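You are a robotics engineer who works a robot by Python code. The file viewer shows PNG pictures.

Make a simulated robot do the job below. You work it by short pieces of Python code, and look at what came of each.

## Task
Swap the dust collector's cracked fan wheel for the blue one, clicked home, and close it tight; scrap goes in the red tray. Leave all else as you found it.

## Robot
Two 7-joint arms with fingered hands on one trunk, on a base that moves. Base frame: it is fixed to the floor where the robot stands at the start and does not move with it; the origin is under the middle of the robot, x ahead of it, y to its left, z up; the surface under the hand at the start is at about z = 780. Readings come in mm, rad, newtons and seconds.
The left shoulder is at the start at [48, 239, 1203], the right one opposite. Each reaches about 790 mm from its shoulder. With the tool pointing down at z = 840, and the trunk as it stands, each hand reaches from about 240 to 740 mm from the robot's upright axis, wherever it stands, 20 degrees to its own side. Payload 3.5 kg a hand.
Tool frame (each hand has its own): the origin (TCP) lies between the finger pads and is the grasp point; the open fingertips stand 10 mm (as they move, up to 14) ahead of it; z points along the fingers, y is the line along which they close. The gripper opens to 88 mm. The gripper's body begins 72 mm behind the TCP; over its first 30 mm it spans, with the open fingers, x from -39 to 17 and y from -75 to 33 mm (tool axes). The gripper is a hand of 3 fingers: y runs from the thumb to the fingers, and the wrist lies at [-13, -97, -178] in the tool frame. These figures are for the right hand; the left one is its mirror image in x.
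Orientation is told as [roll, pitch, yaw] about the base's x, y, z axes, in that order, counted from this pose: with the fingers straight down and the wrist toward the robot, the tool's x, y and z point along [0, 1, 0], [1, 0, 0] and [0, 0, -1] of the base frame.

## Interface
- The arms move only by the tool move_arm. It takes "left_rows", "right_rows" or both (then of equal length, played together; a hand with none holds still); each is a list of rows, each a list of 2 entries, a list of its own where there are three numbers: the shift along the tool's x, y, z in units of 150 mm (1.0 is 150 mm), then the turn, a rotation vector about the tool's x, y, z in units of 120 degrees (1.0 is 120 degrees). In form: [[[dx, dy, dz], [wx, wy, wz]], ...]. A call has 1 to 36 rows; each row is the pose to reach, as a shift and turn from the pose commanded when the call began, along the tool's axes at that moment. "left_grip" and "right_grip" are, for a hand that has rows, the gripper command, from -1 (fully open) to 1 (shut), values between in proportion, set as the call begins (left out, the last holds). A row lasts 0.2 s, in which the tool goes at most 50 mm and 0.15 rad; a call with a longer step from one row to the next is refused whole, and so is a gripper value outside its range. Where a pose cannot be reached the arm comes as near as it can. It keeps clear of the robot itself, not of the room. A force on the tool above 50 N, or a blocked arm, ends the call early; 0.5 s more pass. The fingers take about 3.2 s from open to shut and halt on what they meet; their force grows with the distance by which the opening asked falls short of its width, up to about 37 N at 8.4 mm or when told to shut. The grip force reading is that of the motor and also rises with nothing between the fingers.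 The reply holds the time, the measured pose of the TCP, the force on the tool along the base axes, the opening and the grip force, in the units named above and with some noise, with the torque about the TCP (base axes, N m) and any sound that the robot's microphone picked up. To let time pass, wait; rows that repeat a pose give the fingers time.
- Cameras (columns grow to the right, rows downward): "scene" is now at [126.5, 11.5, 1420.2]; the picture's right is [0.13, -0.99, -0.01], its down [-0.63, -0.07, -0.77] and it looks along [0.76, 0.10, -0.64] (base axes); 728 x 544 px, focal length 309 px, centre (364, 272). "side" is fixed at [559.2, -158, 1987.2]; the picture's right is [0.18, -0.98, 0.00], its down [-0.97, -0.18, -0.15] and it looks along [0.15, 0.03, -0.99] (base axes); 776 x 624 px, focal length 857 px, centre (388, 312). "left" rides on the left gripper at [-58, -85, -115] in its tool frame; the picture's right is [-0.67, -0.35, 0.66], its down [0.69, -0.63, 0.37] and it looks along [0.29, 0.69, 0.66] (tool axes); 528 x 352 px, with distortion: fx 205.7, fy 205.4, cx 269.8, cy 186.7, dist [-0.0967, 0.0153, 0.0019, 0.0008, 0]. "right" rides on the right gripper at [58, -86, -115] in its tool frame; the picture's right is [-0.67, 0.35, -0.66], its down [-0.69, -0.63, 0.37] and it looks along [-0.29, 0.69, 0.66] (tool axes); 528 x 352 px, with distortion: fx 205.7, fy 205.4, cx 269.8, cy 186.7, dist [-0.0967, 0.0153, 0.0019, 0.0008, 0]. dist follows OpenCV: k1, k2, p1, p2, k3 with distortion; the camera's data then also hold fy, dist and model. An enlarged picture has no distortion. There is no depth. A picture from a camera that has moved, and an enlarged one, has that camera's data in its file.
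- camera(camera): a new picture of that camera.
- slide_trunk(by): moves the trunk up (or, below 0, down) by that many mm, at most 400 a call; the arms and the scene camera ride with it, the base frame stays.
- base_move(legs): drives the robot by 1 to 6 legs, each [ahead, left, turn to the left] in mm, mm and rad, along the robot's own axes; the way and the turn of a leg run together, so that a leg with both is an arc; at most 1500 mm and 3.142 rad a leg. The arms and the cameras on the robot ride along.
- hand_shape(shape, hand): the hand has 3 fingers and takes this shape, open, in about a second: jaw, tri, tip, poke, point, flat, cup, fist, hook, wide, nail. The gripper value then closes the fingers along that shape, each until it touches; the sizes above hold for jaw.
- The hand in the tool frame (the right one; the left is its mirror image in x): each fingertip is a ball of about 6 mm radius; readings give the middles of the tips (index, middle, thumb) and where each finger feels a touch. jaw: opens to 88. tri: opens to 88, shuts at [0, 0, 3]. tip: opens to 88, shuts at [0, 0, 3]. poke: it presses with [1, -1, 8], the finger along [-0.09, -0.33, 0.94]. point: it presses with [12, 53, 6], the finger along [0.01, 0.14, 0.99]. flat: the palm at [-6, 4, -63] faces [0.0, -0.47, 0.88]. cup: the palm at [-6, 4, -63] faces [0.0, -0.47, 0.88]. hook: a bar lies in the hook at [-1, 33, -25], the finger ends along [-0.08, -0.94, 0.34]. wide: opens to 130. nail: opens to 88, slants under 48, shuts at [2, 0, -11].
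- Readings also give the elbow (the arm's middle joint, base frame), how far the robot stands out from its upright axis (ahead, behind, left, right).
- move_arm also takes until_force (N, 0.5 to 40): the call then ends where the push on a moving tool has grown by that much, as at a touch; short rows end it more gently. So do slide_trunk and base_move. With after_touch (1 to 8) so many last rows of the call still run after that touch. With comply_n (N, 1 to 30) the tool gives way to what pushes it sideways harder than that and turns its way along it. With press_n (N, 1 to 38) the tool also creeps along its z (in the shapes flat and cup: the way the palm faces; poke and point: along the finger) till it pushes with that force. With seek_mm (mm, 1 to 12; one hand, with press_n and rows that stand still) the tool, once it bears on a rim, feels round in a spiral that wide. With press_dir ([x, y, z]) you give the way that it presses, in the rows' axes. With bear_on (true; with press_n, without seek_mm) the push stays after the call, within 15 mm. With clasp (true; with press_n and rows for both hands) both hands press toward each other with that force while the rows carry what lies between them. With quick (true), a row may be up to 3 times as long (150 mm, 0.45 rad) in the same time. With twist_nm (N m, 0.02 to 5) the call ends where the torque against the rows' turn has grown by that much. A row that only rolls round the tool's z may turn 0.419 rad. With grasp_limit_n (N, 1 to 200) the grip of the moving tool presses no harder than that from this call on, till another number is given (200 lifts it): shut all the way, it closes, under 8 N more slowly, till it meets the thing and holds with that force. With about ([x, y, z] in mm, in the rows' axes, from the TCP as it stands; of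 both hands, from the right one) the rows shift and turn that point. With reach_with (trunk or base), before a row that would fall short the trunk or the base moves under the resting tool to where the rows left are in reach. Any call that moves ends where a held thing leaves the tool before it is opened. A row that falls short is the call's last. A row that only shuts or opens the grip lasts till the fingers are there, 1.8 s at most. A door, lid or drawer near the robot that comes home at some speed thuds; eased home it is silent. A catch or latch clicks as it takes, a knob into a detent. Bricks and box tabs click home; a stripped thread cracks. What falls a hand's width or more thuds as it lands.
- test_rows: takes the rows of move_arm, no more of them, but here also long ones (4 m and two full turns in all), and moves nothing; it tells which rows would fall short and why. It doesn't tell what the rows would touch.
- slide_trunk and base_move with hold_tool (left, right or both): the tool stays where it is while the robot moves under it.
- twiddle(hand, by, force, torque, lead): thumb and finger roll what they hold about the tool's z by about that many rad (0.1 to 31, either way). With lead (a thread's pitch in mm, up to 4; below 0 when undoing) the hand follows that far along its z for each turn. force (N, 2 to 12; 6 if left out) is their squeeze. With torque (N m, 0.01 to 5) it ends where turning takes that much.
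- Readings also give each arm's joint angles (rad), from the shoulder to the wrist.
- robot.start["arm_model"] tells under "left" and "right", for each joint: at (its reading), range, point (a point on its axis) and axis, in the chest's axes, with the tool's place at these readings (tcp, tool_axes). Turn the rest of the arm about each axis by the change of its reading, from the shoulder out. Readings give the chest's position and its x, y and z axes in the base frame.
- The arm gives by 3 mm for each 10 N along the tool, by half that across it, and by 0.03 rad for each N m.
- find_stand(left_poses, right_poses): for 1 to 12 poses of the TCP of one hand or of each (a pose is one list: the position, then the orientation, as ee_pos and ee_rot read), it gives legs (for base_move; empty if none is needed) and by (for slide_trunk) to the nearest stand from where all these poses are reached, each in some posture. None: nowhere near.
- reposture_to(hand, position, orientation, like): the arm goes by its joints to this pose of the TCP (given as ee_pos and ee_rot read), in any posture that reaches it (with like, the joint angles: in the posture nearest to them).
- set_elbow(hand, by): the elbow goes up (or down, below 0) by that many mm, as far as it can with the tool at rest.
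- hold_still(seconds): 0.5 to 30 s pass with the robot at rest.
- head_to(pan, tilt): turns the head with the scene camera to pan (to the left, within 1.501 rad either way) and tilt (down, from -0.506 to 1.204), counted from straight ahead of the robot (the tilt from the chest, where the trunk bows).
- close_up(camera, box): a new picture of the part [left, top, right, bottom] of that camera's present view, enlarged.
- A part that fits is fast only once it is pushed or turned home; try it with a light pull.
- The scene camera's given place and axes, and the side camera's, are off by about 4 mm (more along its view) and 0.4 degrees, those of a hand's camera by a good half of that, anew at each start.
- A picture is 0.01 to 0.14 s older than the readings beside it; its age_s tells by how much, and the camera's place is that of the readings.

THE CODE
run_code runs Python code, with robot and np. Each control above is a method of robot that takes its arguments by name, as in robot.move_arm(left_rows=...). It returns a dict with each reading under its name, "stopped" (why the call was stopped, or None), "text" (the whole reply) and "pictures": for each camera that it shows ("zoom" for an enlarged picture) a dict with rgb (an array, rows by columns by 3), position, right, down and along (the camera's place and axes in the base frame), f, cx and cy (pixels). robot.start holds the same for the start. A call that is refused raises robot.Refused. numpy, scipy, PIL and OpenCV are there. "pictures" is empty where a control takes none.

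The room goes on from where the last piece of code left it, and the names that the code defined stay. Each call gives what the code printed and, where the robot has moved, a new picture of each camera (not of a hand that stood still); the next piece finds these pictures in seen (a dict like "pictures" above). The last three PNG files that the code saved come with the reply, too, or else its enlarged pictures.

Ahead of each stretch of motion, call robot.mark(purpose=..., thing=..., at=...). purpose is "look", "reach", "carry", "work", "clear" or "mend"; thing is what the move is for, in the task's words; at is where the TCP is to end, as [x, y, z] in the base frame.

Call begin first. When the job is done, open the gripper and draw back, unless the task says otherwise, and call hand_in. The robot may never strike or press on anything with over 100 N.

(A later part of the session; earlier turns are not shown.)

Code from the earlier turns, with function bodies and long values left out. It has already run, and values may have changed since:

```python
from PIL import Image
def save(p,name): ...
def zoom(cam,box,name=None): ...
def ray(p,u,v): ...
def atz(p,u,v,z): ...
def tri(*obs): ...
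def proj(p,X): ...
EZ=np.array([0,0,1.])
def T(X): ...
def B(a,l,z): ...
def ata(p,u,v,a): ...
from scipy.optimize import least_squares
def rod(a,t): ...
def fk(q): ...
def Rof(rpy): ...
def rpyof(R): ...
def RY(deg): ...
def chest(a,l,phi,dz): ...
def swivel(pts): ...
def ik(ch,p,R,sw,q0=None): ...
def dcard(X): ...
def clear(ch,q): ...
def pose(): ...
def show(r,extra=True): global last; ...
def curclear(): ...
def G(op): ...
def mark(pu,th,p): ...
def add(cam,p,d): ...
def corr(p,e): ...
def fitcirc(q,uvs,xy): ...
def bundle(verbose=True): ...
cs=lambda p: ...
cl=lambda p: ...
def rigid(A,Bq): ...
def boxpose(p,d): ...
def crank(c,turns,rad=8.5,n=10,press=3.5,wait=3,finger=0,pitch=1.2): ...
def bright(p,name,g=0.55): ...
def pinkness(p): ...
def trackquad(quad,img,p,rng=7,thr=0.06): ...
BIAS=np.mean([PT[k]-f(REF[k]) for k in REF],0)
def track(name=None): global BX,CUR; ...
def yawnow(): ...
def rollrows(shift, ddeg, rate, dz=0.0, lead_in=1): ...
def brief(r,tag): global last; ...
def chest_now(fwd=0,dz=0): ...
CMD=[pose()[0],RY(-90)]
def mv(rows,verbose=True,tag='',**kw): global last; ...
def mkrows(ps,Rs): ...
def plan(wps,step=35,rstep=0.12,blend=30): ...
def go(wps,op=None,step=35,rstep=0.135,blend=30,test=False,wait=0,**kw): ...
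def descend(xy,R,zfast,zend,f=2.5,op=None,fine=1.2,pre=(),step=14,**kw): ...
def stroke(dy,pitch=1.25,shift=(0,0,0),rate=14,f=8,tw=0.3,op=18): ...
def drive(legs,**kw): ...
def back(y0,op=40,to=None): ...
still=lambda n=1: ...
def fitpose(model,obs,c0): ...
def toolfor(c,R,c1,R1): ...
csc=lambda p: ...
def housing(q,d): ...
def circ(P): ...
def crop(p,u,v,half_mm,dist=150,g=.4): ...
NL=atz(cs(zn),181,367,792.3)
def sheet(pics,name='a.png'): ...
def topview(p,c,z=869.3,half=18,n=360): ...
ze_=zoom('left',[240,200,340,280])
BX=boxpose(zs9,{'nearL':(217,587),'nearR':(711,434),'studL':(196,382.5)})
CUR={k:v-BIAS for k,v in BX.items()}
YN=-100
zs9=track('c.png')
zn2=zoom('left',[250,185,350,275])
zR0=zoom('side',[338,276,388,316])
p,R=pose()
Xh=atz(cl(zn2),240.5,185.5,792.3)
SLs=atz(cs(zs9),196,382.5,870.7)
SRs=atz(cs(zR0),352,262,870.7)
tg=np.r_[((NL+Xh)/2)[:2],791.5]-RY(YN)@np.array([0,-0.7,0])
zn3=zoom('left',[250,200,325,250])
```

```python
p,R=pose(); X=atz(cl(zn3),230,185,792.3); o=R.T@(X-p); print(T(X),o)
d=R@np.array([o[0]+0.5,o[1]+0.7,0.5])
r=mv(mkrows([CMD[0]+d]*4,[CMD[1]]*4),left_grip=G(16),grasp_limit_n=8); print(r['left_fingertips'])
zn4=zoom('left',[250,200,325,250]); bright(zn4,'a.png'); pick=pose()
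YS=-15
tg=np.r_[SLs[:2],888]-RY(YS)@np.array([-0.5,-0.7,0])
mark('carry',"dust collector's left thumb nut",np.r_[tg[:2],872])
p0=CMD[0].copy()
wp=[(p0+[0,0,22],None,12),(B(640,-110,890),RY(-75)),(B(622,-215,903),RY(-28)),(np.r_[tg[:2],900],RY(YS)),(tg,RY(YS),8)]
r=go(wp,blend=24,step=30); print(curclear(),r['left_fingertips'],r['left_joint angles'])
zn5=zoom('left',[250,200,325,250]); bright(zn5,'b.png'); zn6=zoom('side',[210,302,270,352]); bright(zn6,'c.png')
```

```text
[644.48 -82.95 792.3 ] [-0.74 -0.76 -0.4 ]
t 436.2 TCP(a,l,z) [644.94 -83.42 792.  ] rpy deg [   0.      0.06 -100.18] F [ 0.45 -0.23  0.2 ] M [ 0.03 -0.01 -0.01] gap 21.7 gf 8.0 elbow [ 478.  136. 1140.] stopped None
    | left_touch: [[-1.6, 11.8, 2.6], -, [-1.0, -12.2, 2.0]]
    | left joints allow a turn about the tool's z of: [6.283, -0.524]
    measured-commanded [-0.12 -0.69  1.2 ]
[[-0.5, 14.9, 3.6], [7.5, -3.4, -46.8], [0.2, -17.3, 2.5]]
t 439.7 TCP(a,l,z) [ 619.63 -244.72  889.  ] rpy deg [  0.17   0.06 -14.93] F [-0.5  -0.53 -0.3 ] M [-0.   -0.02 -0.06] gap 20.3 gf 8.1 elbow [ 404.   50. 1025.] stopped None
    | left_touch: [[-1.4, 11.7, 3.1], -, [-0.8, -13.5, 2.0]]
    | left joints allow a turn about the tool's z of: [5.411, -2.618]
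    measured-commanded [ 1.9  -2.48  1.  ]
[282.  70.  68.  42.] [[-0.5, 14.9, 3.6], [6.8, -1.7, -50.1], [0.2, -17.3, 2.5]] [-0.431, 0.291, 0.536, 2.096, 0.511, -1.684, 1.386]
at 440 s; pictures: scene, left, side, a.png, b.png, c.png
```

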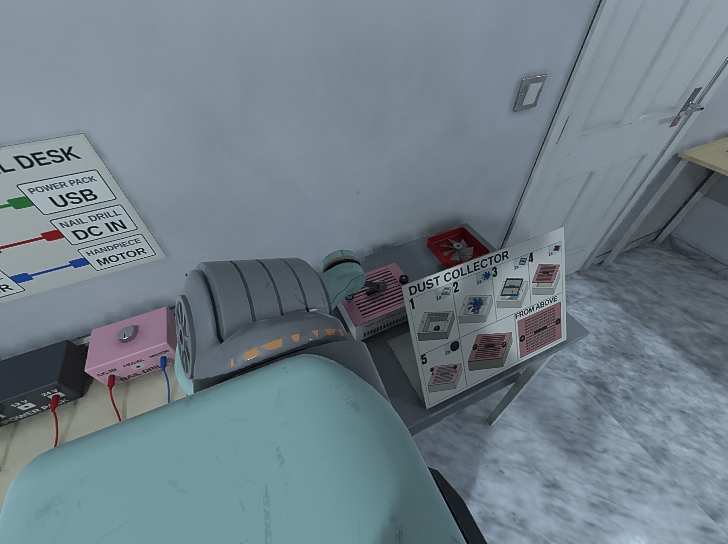

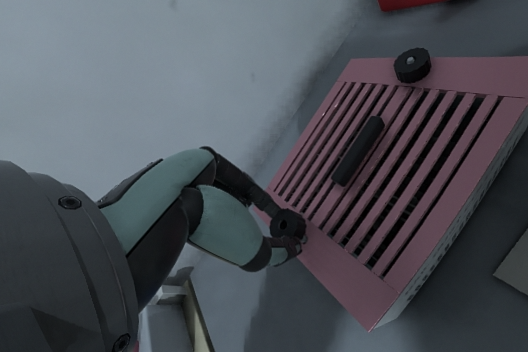

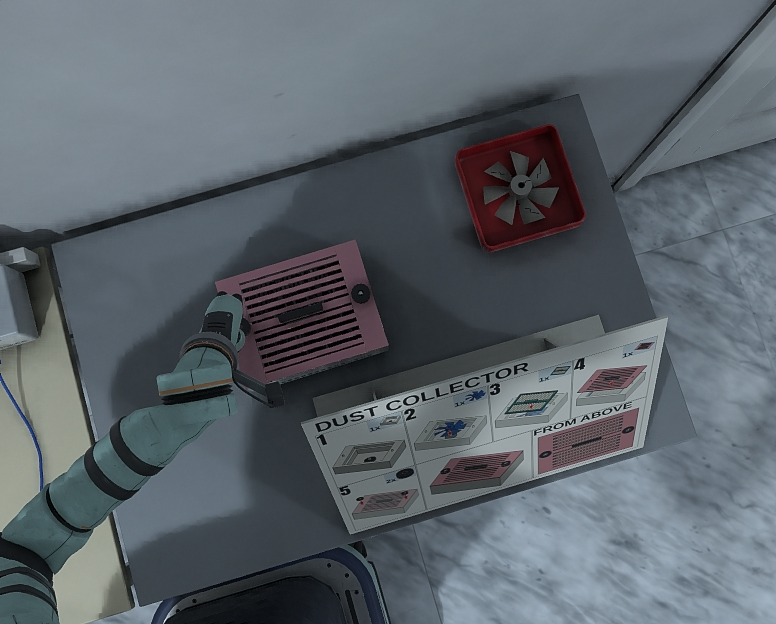

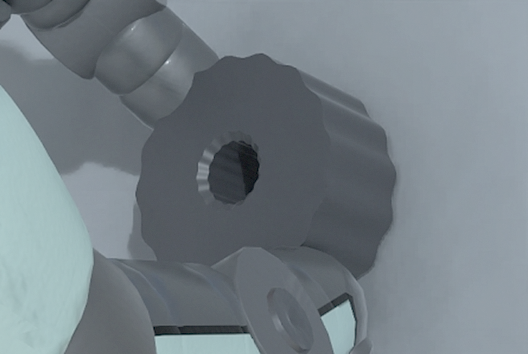

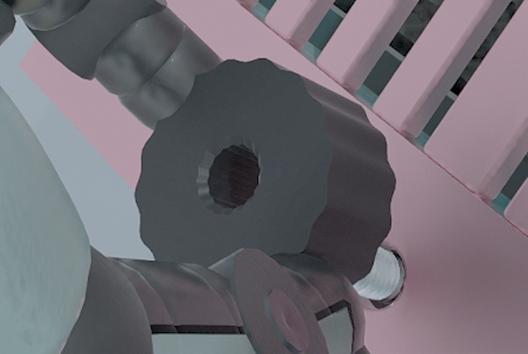

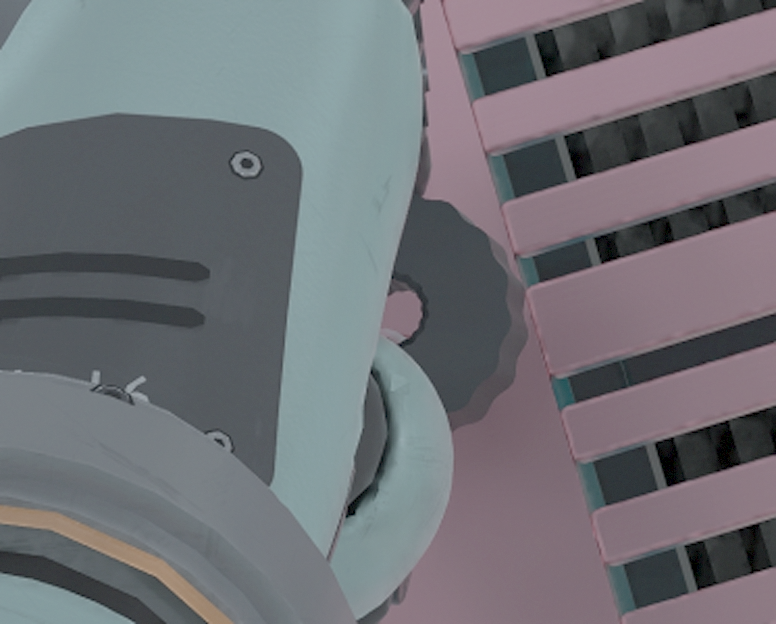

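```python
p,R=pose(); zt_=p[2]+0.3
P=np.array([atz(cs(zn6),u,v,zt_) for u,v in [(444,201),(482,229),(507,270),(511,316),(500,361),(470,399)]])
s=least_squares(lambda x:np.hypot(P[:,0]-x[0],P[:,1]-x[1])-12.9,p[:2]); c=np.r_[s.x,0]; print('nut by side',T(c),s.fun,'stud',T(SLs))
Xn=atz(cl(zn5),230,175,zt_); Xs=atz(cl(zn5),380,275,857.7); print('hand: nut',T(Xn),'stud',T(Xs))
d=(2*(SLs-c)+(Xs-Xn))/3; d[2]=0; print('shift',T(d))
CMD[0][2]=p[2]
tg=CMD[0]+d
r=descend(tg,RY(YS),885,869,f=2.5,fine=1.0,pre=[(tg,RY(YS))],step=2.5); print(r['left_fingertips'])
zn5=zoom('left',[250,200,325,250]); bright(zn5,'b.png')
```

```text
nut by side [ 617.98 -246.51    0.  ] [-0.13 -0.02  0.15 -0.02  0.05 -0.14] stud [ 616.92 -242.54  870.7 ]
hand: nut [ 616.4  -247.11  889.3 ] stud [ 615.15 -242.71  857.7 ]
shift [-1.12  4.12  0.  ]
t 443.8 TCP(a,l,z) [ 617.5  -240.28  873.1 ] rpy deg [  0.29   0.17 -15.04] F [ 2.01 -1.13 -1.8 ] M [ 0.    0.   -0.01] gap 20.3 gf 7.4 elbow [ 398.   50. 1026.] stopped stopped in row 18 (left hand): the force on the tool changed by as much as was asked; the commanded pose now lies on the row's line, as far along as the tool got
    | left_touch: [[-1.7, 11.9, 3.3], -, [-1.3, -12.5, 2.3]]
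    | left joints allow a turn about the tool's z of: [1.222, -2.618]
    | stopped in row 18 (left hand): the force on the tool changed by as much as was asked; the commanded pose now lies on the row's line, as far along as the tool got
    measured-commanded [ 0.9  -2.16 -0.  ]
[[-0.5, 14.9, 3.6], [6.8, -1.7, -50.1], [0.2, -17.3, 2.5]]
at 444 s; pictures: scene, left, side, b.png
```

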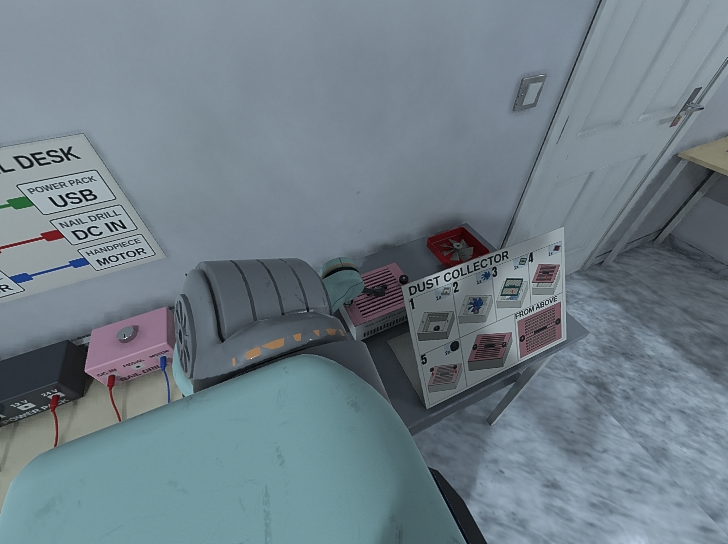

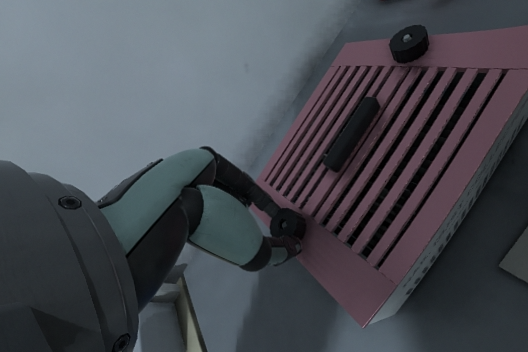

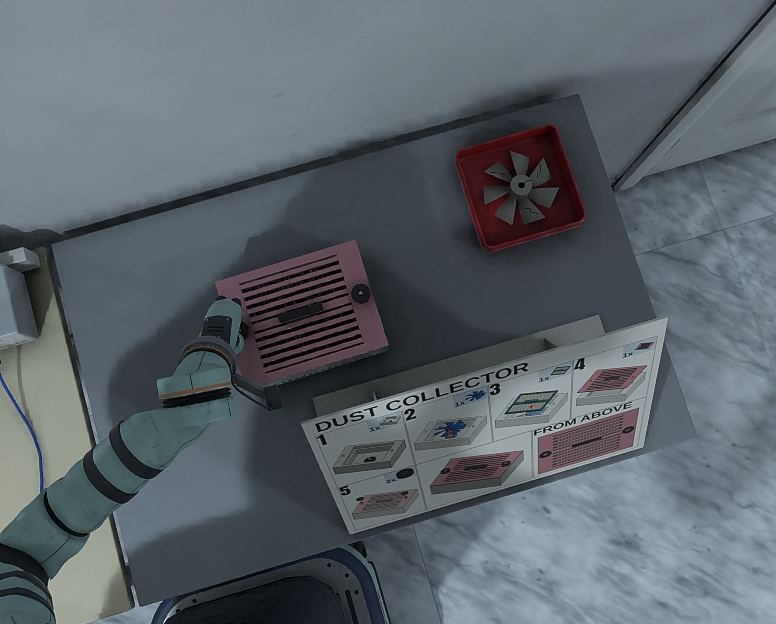

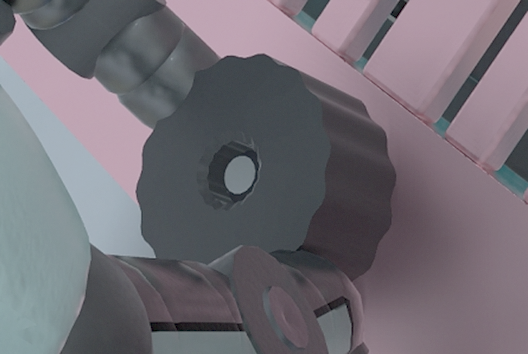

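```python
def orbit(o,ddeg,rate,dz=0,sh=np.zeros(3)):
    p0,R0=CMD; ax=p0+R0@np.array(o,float)+sh; n=int(np.ceil(abs(ddeg)/rate+1)); w=np.ones(n); w[0]=w[-1]=.5; u=np.cumsum(w)/w.sum()
    Rs=[rod(EZ,np.radians(ddeg*k))@R0 for k in u]
    return mkrows([ax-R@np.array(o,float)+[0,0,dz*k] for R,k in zip(Rs,u)],Rs),ax
mark('work',"dust collector's left thumb nut",np.r_[SLs[:2],869])
rows,AX=orbit([-1.7,-0.7,0],-185,8.3,dz=-0.6,sh=B(0.4,-0.2,-1.1))
print(robot.test_rows(left_rows=rows)['text'])
r=mv(rows,False,'turn',twist_nm=0.16); track(); pics=[zoom('left',[250,200,325,250])]
for i in range(5):
    if r['stopped']: break
    r=back(-15,op=38,to=np.r_[AX[:2],CMD[0][2]] if i==0 else None)
    if r['stopped'] or curclear().min()<15: break
    r=stroke(-185,pitch=1.0 if CMD[0][2]>869.3 else 0,rate=14,tw=0.16); track(); pics.append(zoom('left',[250,200,325,250]))
    if 'heard' in r['text'] or r['left_wrist_torque'][2]>0.12 or r['left_finger_gap']<17 or np.linalg.norm((BX['studL']-SLs)[:2])>3: break
sheet(pics); zq=zoom('left',[256,204,316,244]); bright(zq,'b.png',0.5)
```

```text
left hand would fall short: row 23, 24 (row 23: joint 3, 7 at its end (1 is at the shoulder); short by 1.0 mm and 0.297 rad; another posture of the arm reaches the last pose; with reach_with the robot looks for a place from which the rows are in reach)
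left fingertips at the last pose, as now bent (base frame): [[644.0, 61.0, 868.0], [662.0, 56.0, 921.0], [676.0, 65.0, 869.0]]
turn t 449.0 [ 616.6 -244.1  871.2] yaw -200 F [-1.5 -1.8  1.6] Mz 0.02 gap 19.7 twist 1.0 mid [ 0.4 -0.2  3. ] clr 141.0  
  box: studL [ 616.14 -242.12] studR [ 619.3  -408.48] yaw 1.09 n 69
back t 452.8 [ 615.8 -241.8  872. ] yaw -15 F [-0.4  0.2 -0.1] Mz 0.0 gap 36.8 twist 0.2 mid [0.  0.2 3. ] clr 49.0  
turn t 457.2 [ 616.3 -241.9  871.8] yaw -200 F [-1.5 -1.2 -0.5] Mz 0.04 gap 20.2 twist 1.0 mid [0.2 0.1 2.3] clr 143.0  
  box: studL [ 616.17 -242.11] studR [ 619.31 -408.46] yaw 1.08 n 67
back t 461.1 [ 616.9 -240.8  870.9] yaw -15 F [0.  0.2 0.5] Mz 0.0 gap 37.8 twist -0.3 mid [-0.  -0.4  2.6] clr 50.0  
turn t 465.8 [ 616.8 -241.9  870.9] yaw -200 F [-1.6  1.2 -0.2] Mz 0.02 gap 20.9 twist 1.4 mid [-0.5 -0.3  1.8] clr 144.0  
  box: studL [ 616.16 -242.13] studR [ 619.32 -408.48] yaw 1.09 n 66
back t 469.6 [ 616.4 -241.4  872. ] yaw -15 F [-0.5 -0.7  0.3] Mz 0.01 gap 38.9 twist 0.0 mid [-0.2  0.3  2.2] clr 50.0  
turn t 473.9 [ 616.2 -241.7  871.5] yaw -200 F [-2.1 -1.4  0. ] Mz 0.02 gap 19.7 twist 0.1 mid [-0.   0.6  2.7] clr 142.0  
  box: studL [ 616.17 -242.13] studR [ 619.32 -408.49] yaw 1.08 n 67
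back t 477.9 [ 618.4 -239.9  869.6] yaw -15 F [-0.4 -0.4 -0.5] Mz 0.02 gap 36.2 twist -0.3 mid [-0.4 -0.4  3.7] clr 51.0  
turn t 482.7 [ 616.6 -240.1  869.4] yaw -200 F [-4.9 -0.6  0.6] Mz 0.02 gap 20.6 twist 0.1 mid [0.4 0.3 2.8] clr 142.0  
  box: studL [ 616.18 -242.07] studR [ 619.3  -408.43] yaw 1.07 n 67
back t 487.5 [ 617.4 -241.1  870.6] yaw -15 F [0.3 0.2 0.1] Mz -0.03 gap 37.9 twist -0.5 mid [-0.2 -0.6  3.4] clr 50.0  
turn t 491.8 [ 617.7 -241.9  869.7] yaw -200 F [-3.5 -0.3 -0.1] Mz 0.04 gap 23.8 twist 0.6 mid [0.1 1.2 2.3] clr 143.0  
  box: studL [ 616.2  -242.09] studR [ 619.33 -408.45] yaw 1.08 n 67
at 492 s; pictures: scene, left, side, a.png, b.png
```

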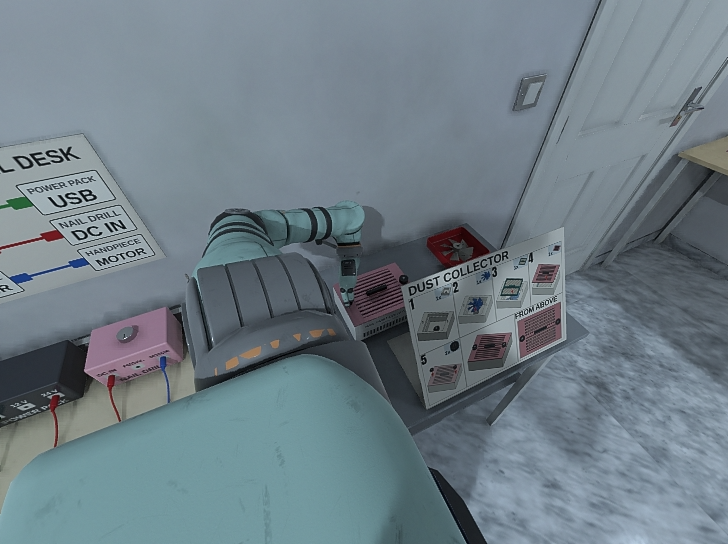

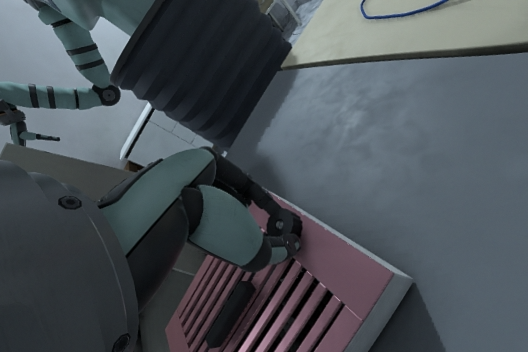

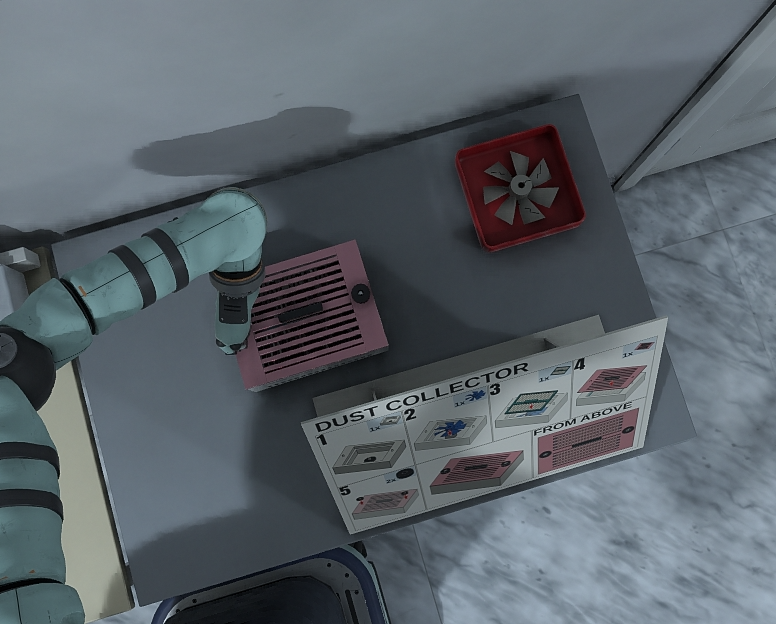

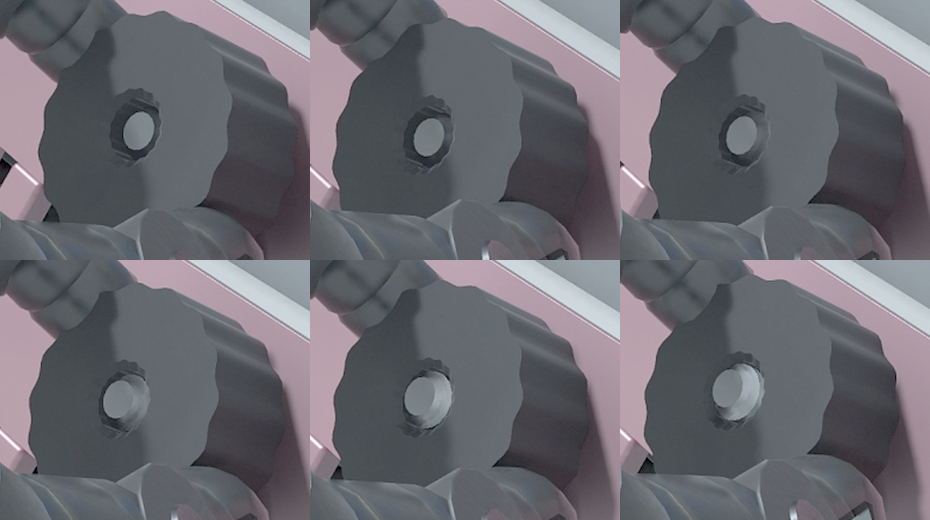

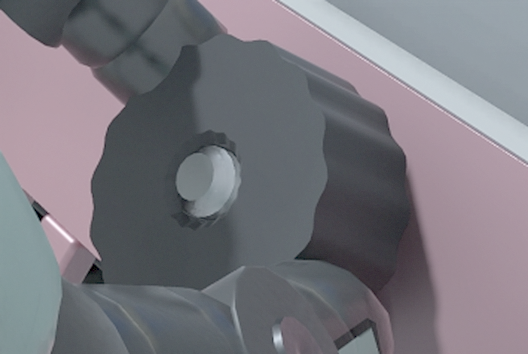

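```python
q=cl(zq); st=atz(q,194,176,870.7); print(T(st),'nut top',fitcirc(q,[(91,185),(91,236),(106,132),(182,50),(226,34),(268,42),(303,70),(324,116),(328,170),(313,225),(104,274)],st))
p0=CMD[0].copy()
mark('reach',"dust collector's left thumb nut",np.r_[SLs[:2],869.5])
r=go([(p0+[0,0,16],RY(-190),10)],op=40,wait=1)
show(robot.hand_shape(shape='jaw',hand='left'))
print('offset',T(pose()[0]-CMD[0]))
CMD[0]=CMD[0]+B(617.0,-241.4,0)-np.r_[p0[:2],0]; CMD[0][2]=pose()[0][2]
OJ=np.array([2.0,-1.5,0])
tg=np.r_[SLs[:2],869.6]-RY(-40)@OJ
r=back(-60,op=40,to=np.r_[tg[:2],CMD[0][2]])
r=go([(tg+[0,0,5],RY(-40)),(tg,RY(-40),4)],blend=10); print(r['left_fingertips'],curclear())
zj=zoom('left',[250,200,325,250]); bright(zj,'a.png',0.5)
```

```text
[ 616.59 -241.05  870.7 ] nut top (array([869.49,  12.79]), array([ 0.09,  0.05,  0.1 , -0.26,  0.06,  0.06,  0.12,  0.09,  0.07, -0.2 , -0.17]))
t 494.3 TCP(a,l,z) [ 619.02 -241.72  886.2 ] rpy deg [ -0.46  -0.06 169.92] F [ 0.04 -0.13  0.4 ] M [ 0.02 -0.01  0.  ] gap 39.8 gf 0.0 elbow [ 592.  -39. 1186.] stopped None
    | left joints allow a turn about the tool's z of: [2.269, -1.745]
    measured-commanded [ 3.13 -1.94  1.37]
t 495.2 TCP(a,l,z) [ 618.88 -241.76  886.1 ] rpy deg [ -0.46  -0.06 169.81] F [-0.09  0.49 -0.6 ] M [-0.02 -0.01  0.  ] gap 79.5 gf 0.0 elbow [ 592.  -39. 1186.] stopped None
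offset [ 2.99 -1.98  1.27]
back t 499.1 [ 617.9 -243.1  885.7] yaw -60 F [ 0.8 -0.5 -0.5] Mz 0.02 gap 40.6 twist 4.5 mid [-2.2 -0.9  2.4] clr 96.0  
t 500.8 TCP(a,l,z) [ 616.28 -243.81  867.6 ] rpy deg [  0.11   0.29 -40.25] F [-0.89  0.23  0.8 ] M [-0.01 -0.02  0.02] gap 40.6 gf 0.0 elbow [ 472.  101. 1095.] stopped None
    | left joints allow a turn about the tool's z of: [0.873, -3.142]
    measured-commanded [-0.51  1.23 -2.  ]
[[-4.5, 25.4, 2.7], [9.1, 26.1, 2.5], [0.0, -27.1, 2.2]] [310. 109. 106.  70.]
at 501 s; pictures: scene, left, side, a.png
```

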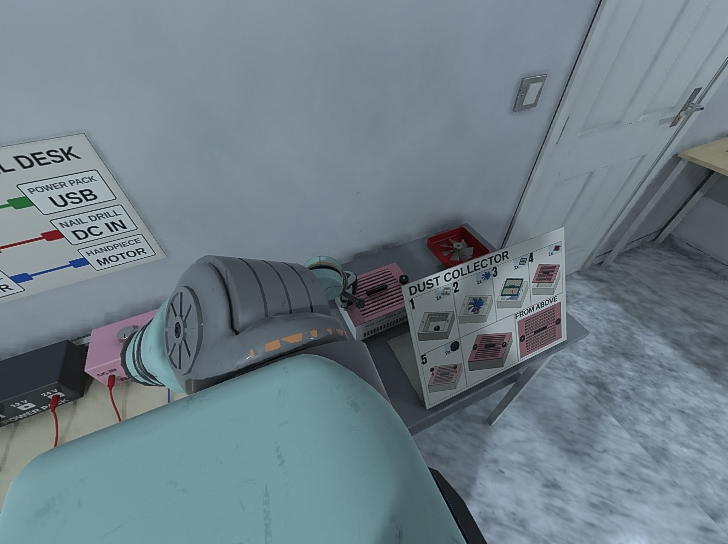

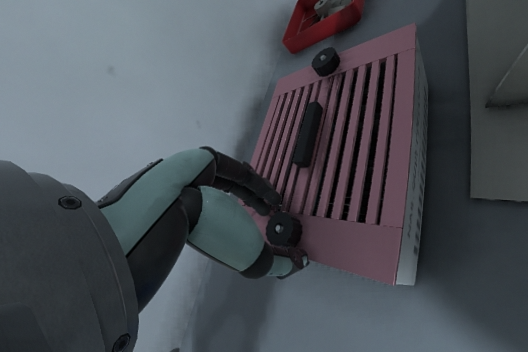

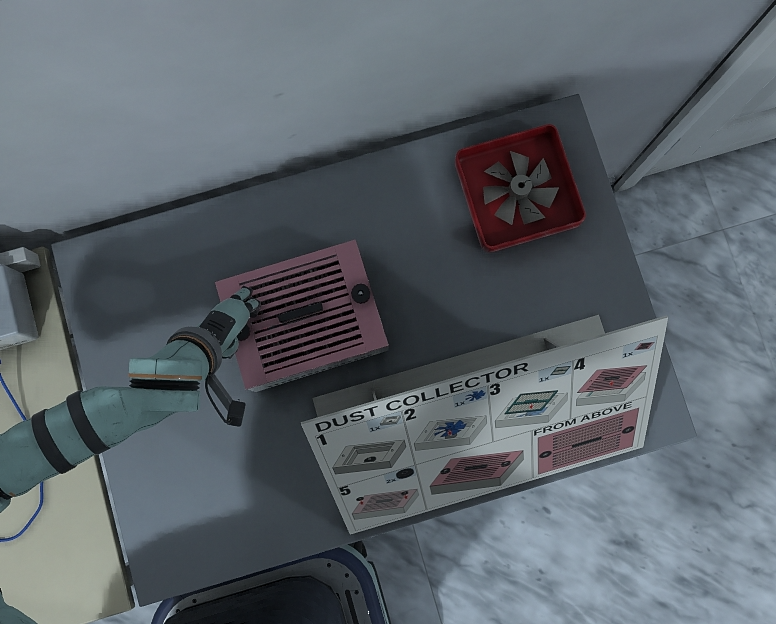

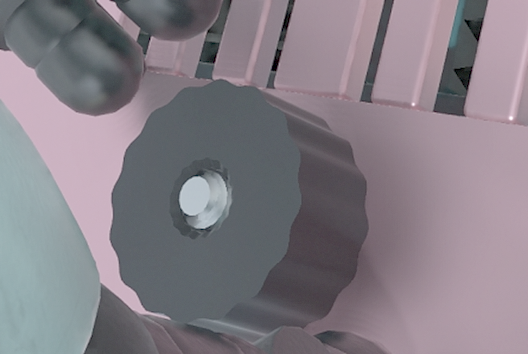

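```python
p,R=pose(); X=atz(cl(zj),193,196,870.7); o=R.T@(X-p); print(T(X),o)
d=R@np.array([o[0]-OJ[0],o[1]-OJ[1],0])*0.7+[0,0,1.4]
r=mv(mkrows([CMD[0]+d]*6,[CMD[1]]*6),False,'grip',left_grip=1.0,grasp_limit_n=14); print(r['left_fingertips'],r['left_gripper_force'],r.get('left_touch'))
zj1=zoom('left',[250,200,325,250])
if r.get('left_touch') and all(t is not None for t in r['left_touch']):
    rows,AX=orbit(OJ,-124,5.5)
    r=mv(rows,False,'tighten',twist_nm=0.14); print(r['left_fingertips'],r['left_gripper_force']); track()
zj2=zoom('left',[250,200,325,250]); bright(zj2,'a.png',0.5)
Image.fromarray(np.hstack([topview(p,SLs) for p in (zj,zj1,zj2)])).save('b.png')
```

```text
[ 616.65 -241.51  870.7 ] [ 2.   -1.22 -3.09]
grip t 502.4 [ 616.5 -243.6  870.1] yaw -40 F [-1.3 -0.3 -0.1] Mz 0.0 gap 19.0 twist 4.1 mid [-3.2 -2.1  2.5] clr 69.0  
[[-5.3, 13.1, 3.0], [9.3, 14.4, 2.8], [-1.2, -17.3, 2.0]] 9.9 [[-3.6, 10.1, 3.2], [8.0, 9.4, 3.3], [0.5, -12.4, 2.1]]
tighten t 507.0 [ 615.4 -241.5  870.3] yaw -122 F [-0.6  2.1  0.3] Mz 0.15 gap 17.0 twist 4.3 mid [-4.  -1.9  2.2] clr 154.0 stopped in row 17 (left hand): the torque grew by the amount asked; the commanded pose is now the measured one ['stopped in row 17 (left hand): the torque grew by the amount asked; the commanded pose is now the measured one']
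[[-6.1, 13.1, 2.9], [8.6, 13.4, 2.9], [-1.8, -16.9, 1.5]] 14.2
  box: studL [ 617.22 -242.03] studR [ 619.29 -408.4 ] yaw 0.71 n 89
at 507 s; pictures: scene, left, side, a.png, b.png
```

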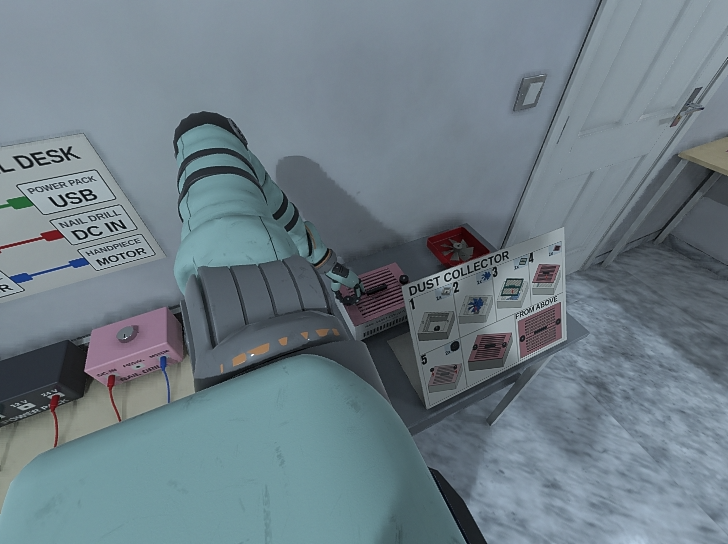

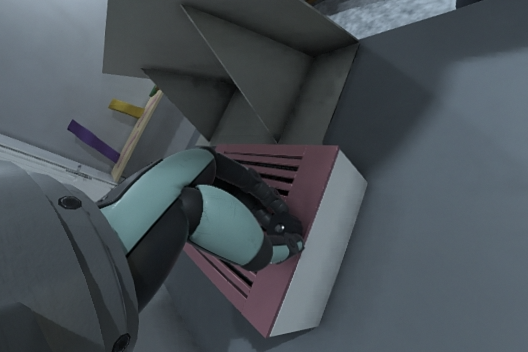

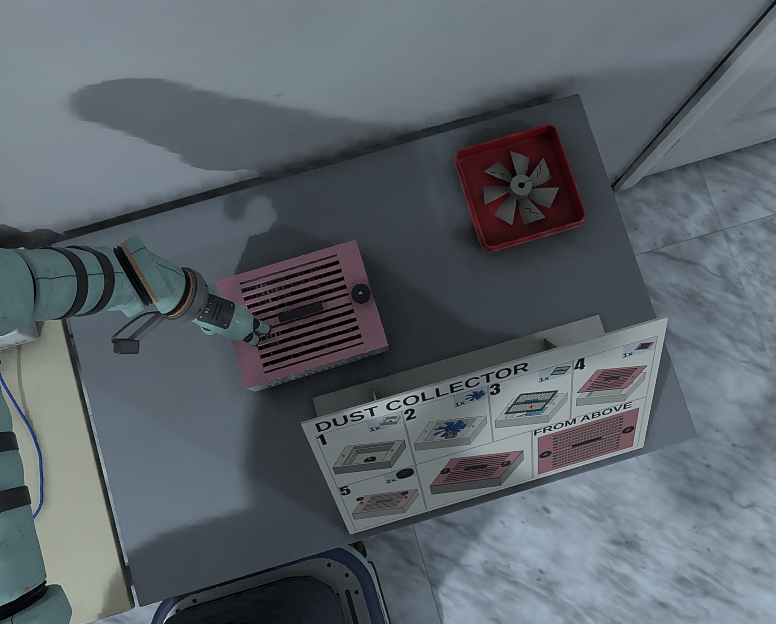

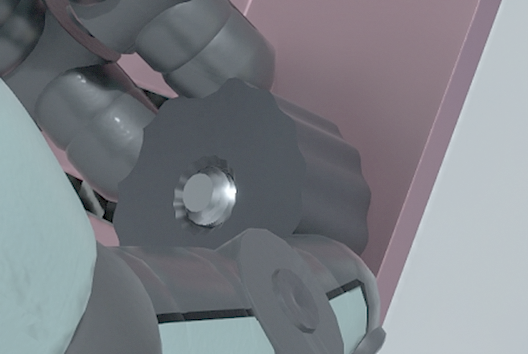

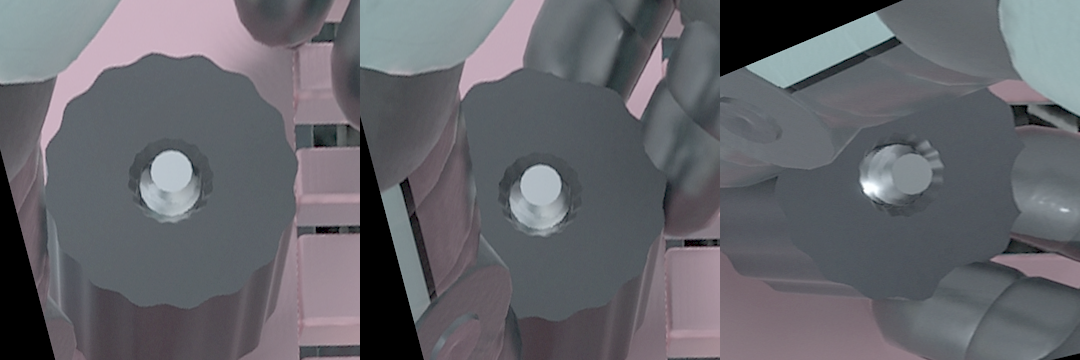

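```python
CMD[:]=[pose()[0],RY(yawnow())]
rows,AX=orbit(OJ,-9,1.5)
r=mv(rows,False,'tighten',twist_nm=0.08); print(r['left_fingertips'],r['left_gripper_force'],r['left_joint angles'],T(r['left_elbow'])); track()
zj3=zoom('left',[250,200,325,250]); bright(zj3,'a.png',0.5)
Image.fromarray(np.hstack([topview(p,SLs,n=500) for p in (zj2,zj3)])).save('b.png')
```

```text
tighten t 509.5 [ 615.5 -241.4  870.8] yaw -131 F [-1.3  2.   0.7] Mz 0.16 gap 15.3 twist 2.3 mid [-2.4 -2.3  2.7] clr 154.0  
[[-3.6, 12.8, 3.0], [8.6, 13.4, 2.9], [-1.3, -17.5, 2.4]] 14.1 [-0.209, 1.71, -0.942, 1.541, 0.03, 0.686, 0.593] [ 608.76  -68.76 1304.1 ]
  box: studL [ 617.26 -242.06] studR [ 619.23 -408.43] yaw 0.68 n 86
at 510 s; pictures: scene, left, side, a.png, b.png
```

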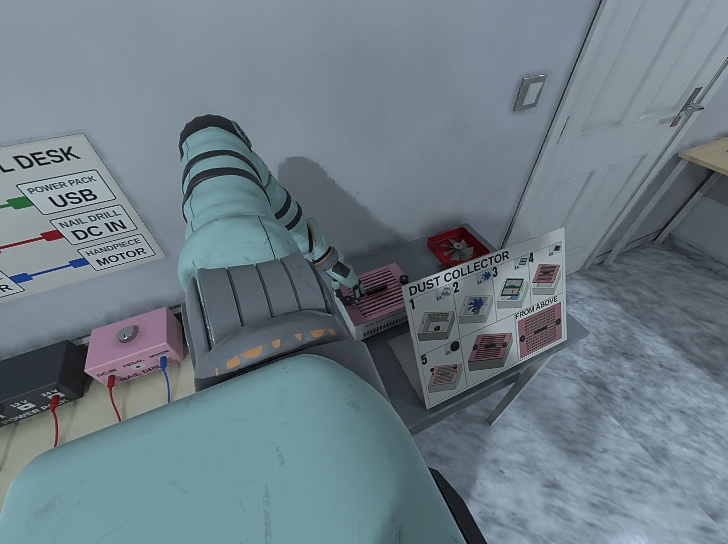

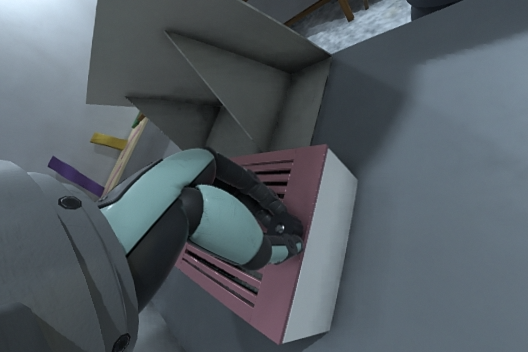

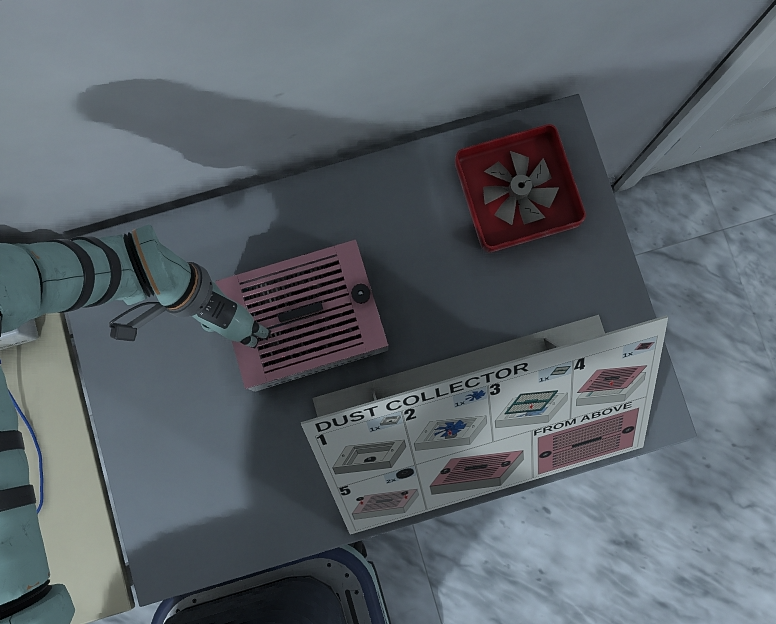

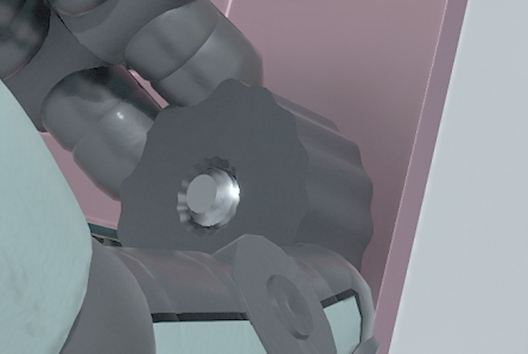

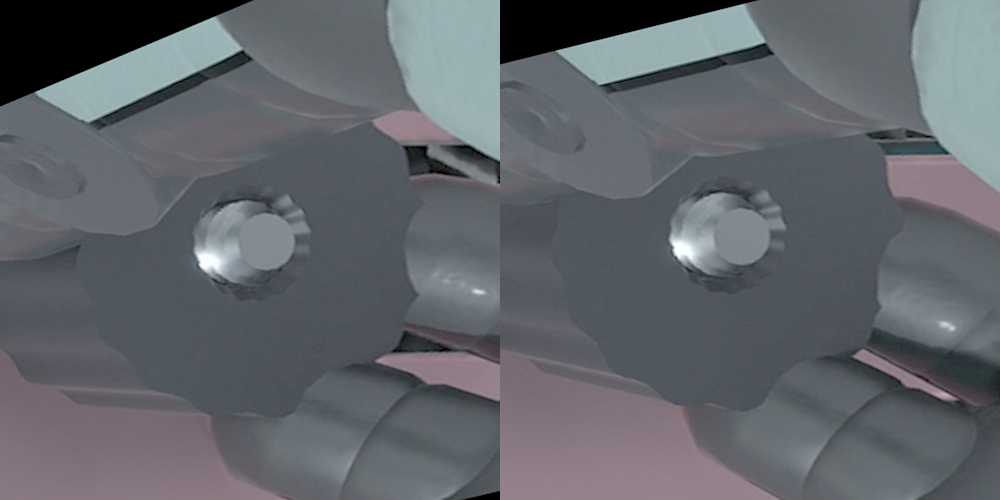

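```python
r=mv(mkrows([CMD[0]+B(-0.3,0.4,0)]*3,[CMD[1]]*3),False,'grip',left_grip=1.0,grasp_limit_n=25); print(r['left_fingertips'],r['left_gripper_force'])
m0=r['left_wrist_torque'][2]
rows,AX=orbit(OJ,-10,1.5)
r=mv(rows,False,'tighten',twist_nm=float(np.clip(0.24-m0,0.07,0.15))); print(r['left_fingertips'],r['left_gripper_force']); track()
zj4=zoom('left',[250,200,325,250]); bright(zj4,'a.png',0.5)
Image.fromarray(np.hstack([topview(p,SLs,n=500) for p in (zj3,zj4)])).save('b.png')
```

```text
grip t 510.2 [ 615.7 -239.8  869.2] yaw -131 F [-1.6  1.7  0.3] Mz 0.18 gap 14.2 twist 4.4 mid [-2.6 -1.6  2.2] clr 155.0  
[[-4.8, 12.8, 2.8], [10.2, 12.8, 3.7], [-0.4, -16.0, 1.7]] 25.2
tighten t 512.5 [ 614.9 -240.8  870.4] yaw -138 F [-1.   1.5 -0.1] Mz 0.17 gap 14.3 twist 3.5 mid [-2.2 -1.9  2. ] clr 154.0 stopped in row 6 (left hand): the torque grew by the amount asked; the commanded pose is now the measured one ['stopped in row 6 (left hand): the torque grew by the amount asked; the commanded pose is now the measured one']
[[-3.9, 12.2, 2.2], [10.2, 12.8, 3.7], [-0.4, -16.0, 1.7]] 25.5
  box: studL [ 617.22 -242.08] studR [ 619.26 -408.45] yaw 0.7 n 85
at 513 s; pictures: scene, left, side, a.png, b.png
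```

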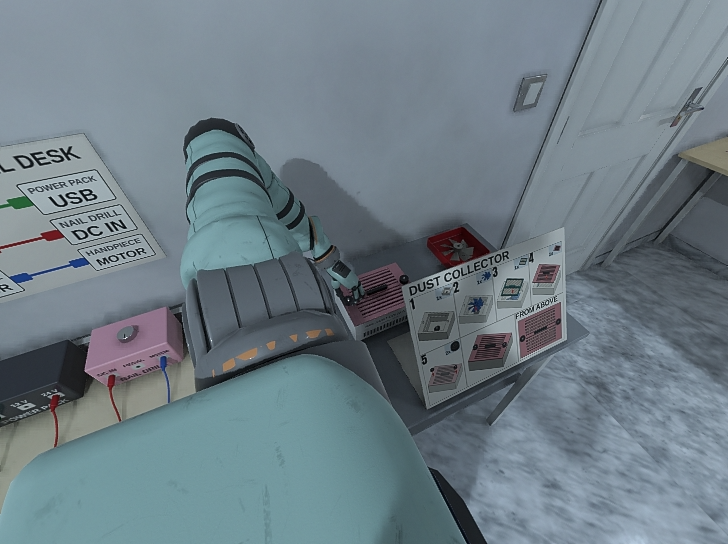

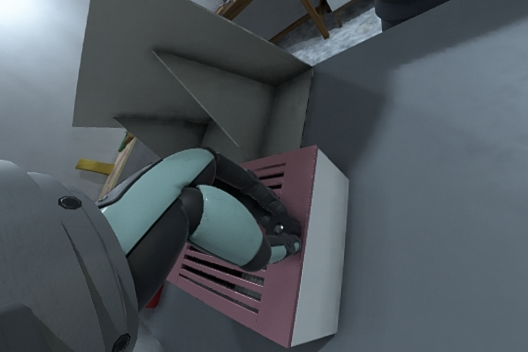

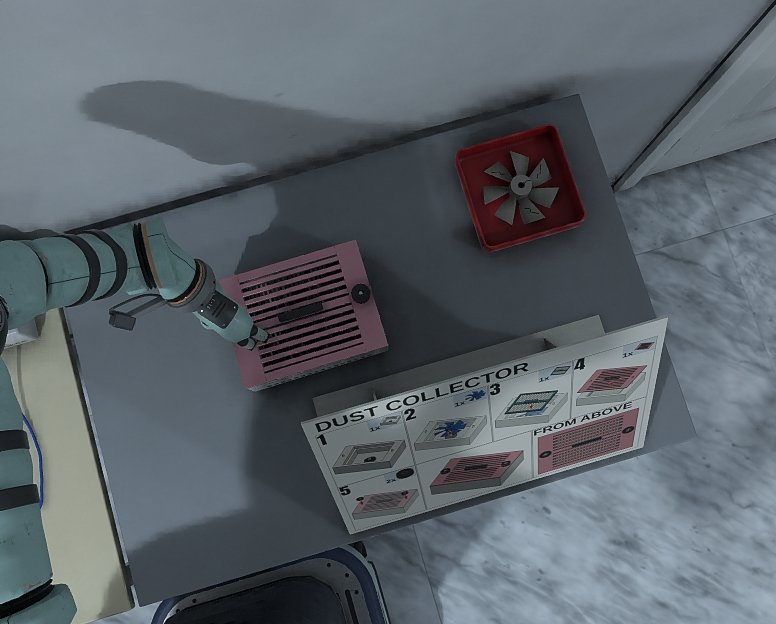

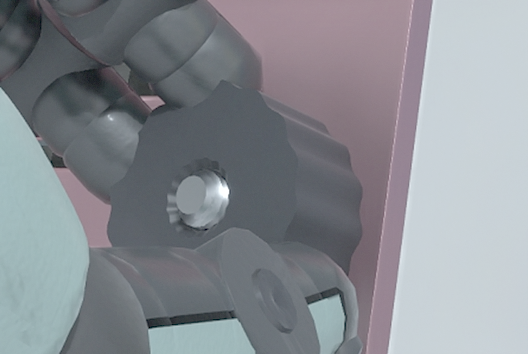

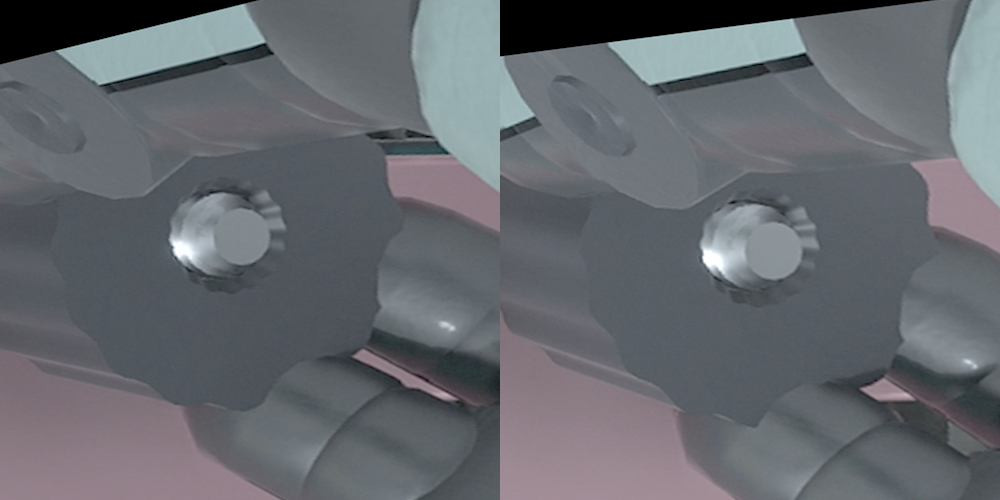

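```python
CMD[:]=[pose()[0],RY(yawnow())]; p0=CMD[0].copy()
YR=-125
tg=np.r_[SRs[:2],869.8]-RY(YR)@OJ
wp=[(p0+[0,0,26],None,12),(np.r_[tg[:2],898],RY(YR)),(np.r_[tg[:2],884],RY(YR),10)]
go(wp,test=True,wait=1,blend=18)
mark('clear',"dust collector's left thumb nut",p0+[0,0,26])
r=mv(still(1),False,'open',left_grip=G(40))
mark('reach',"dust collector's right thumb nut",tg)
r=go(wp,blend=18); print(r['left_joint angles'],curclear())
zj=zoom('left',[250,185,350,275]); bright(zj,'a.png',0.5); track()
```

```text
11 every row is in reach
left fingertips at the last pose, as now bent (base frame): [[730.0, -97.0, 879.0], [744.0, -99.0, 878.0], [738.0, -69.0, 880.0]]
open t 514.0 [ 615.4 -241.   870.2] yaw -138 F [ 0.7 -0.1 -0.3] Mz 0.02 gap 39.9 twist 4.7 mid [-2.4 -0.8  2.3] clr 154.0  
t 516.3 TCP(a,l,z) [ 616.34 -408.11  882.6 ] rpy deg [  -0.63    0.52 -125.62] F [-0.18  0.09  0.3 ] M [ 0.04  0.01 -0.01] gap 39.9 gf 0.0 elbow [ 600. -139. 1255.] stopped None
    | left joints allow a turn about the tool's z of: [1.396, -3.142]
    measured-commanded [-1.87  0.67 -1.4 ]
[0.382, 1.503, -1.115, 1.257, -0.576, 0.707, 1.346] [235. 159. 136. 127.]
  box: studL [ 616.99 -241.68] studR [ 619.28 -408.05] yaw 0.79 n 69
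at 516 s; pictures: scene, left, side, a.png
```

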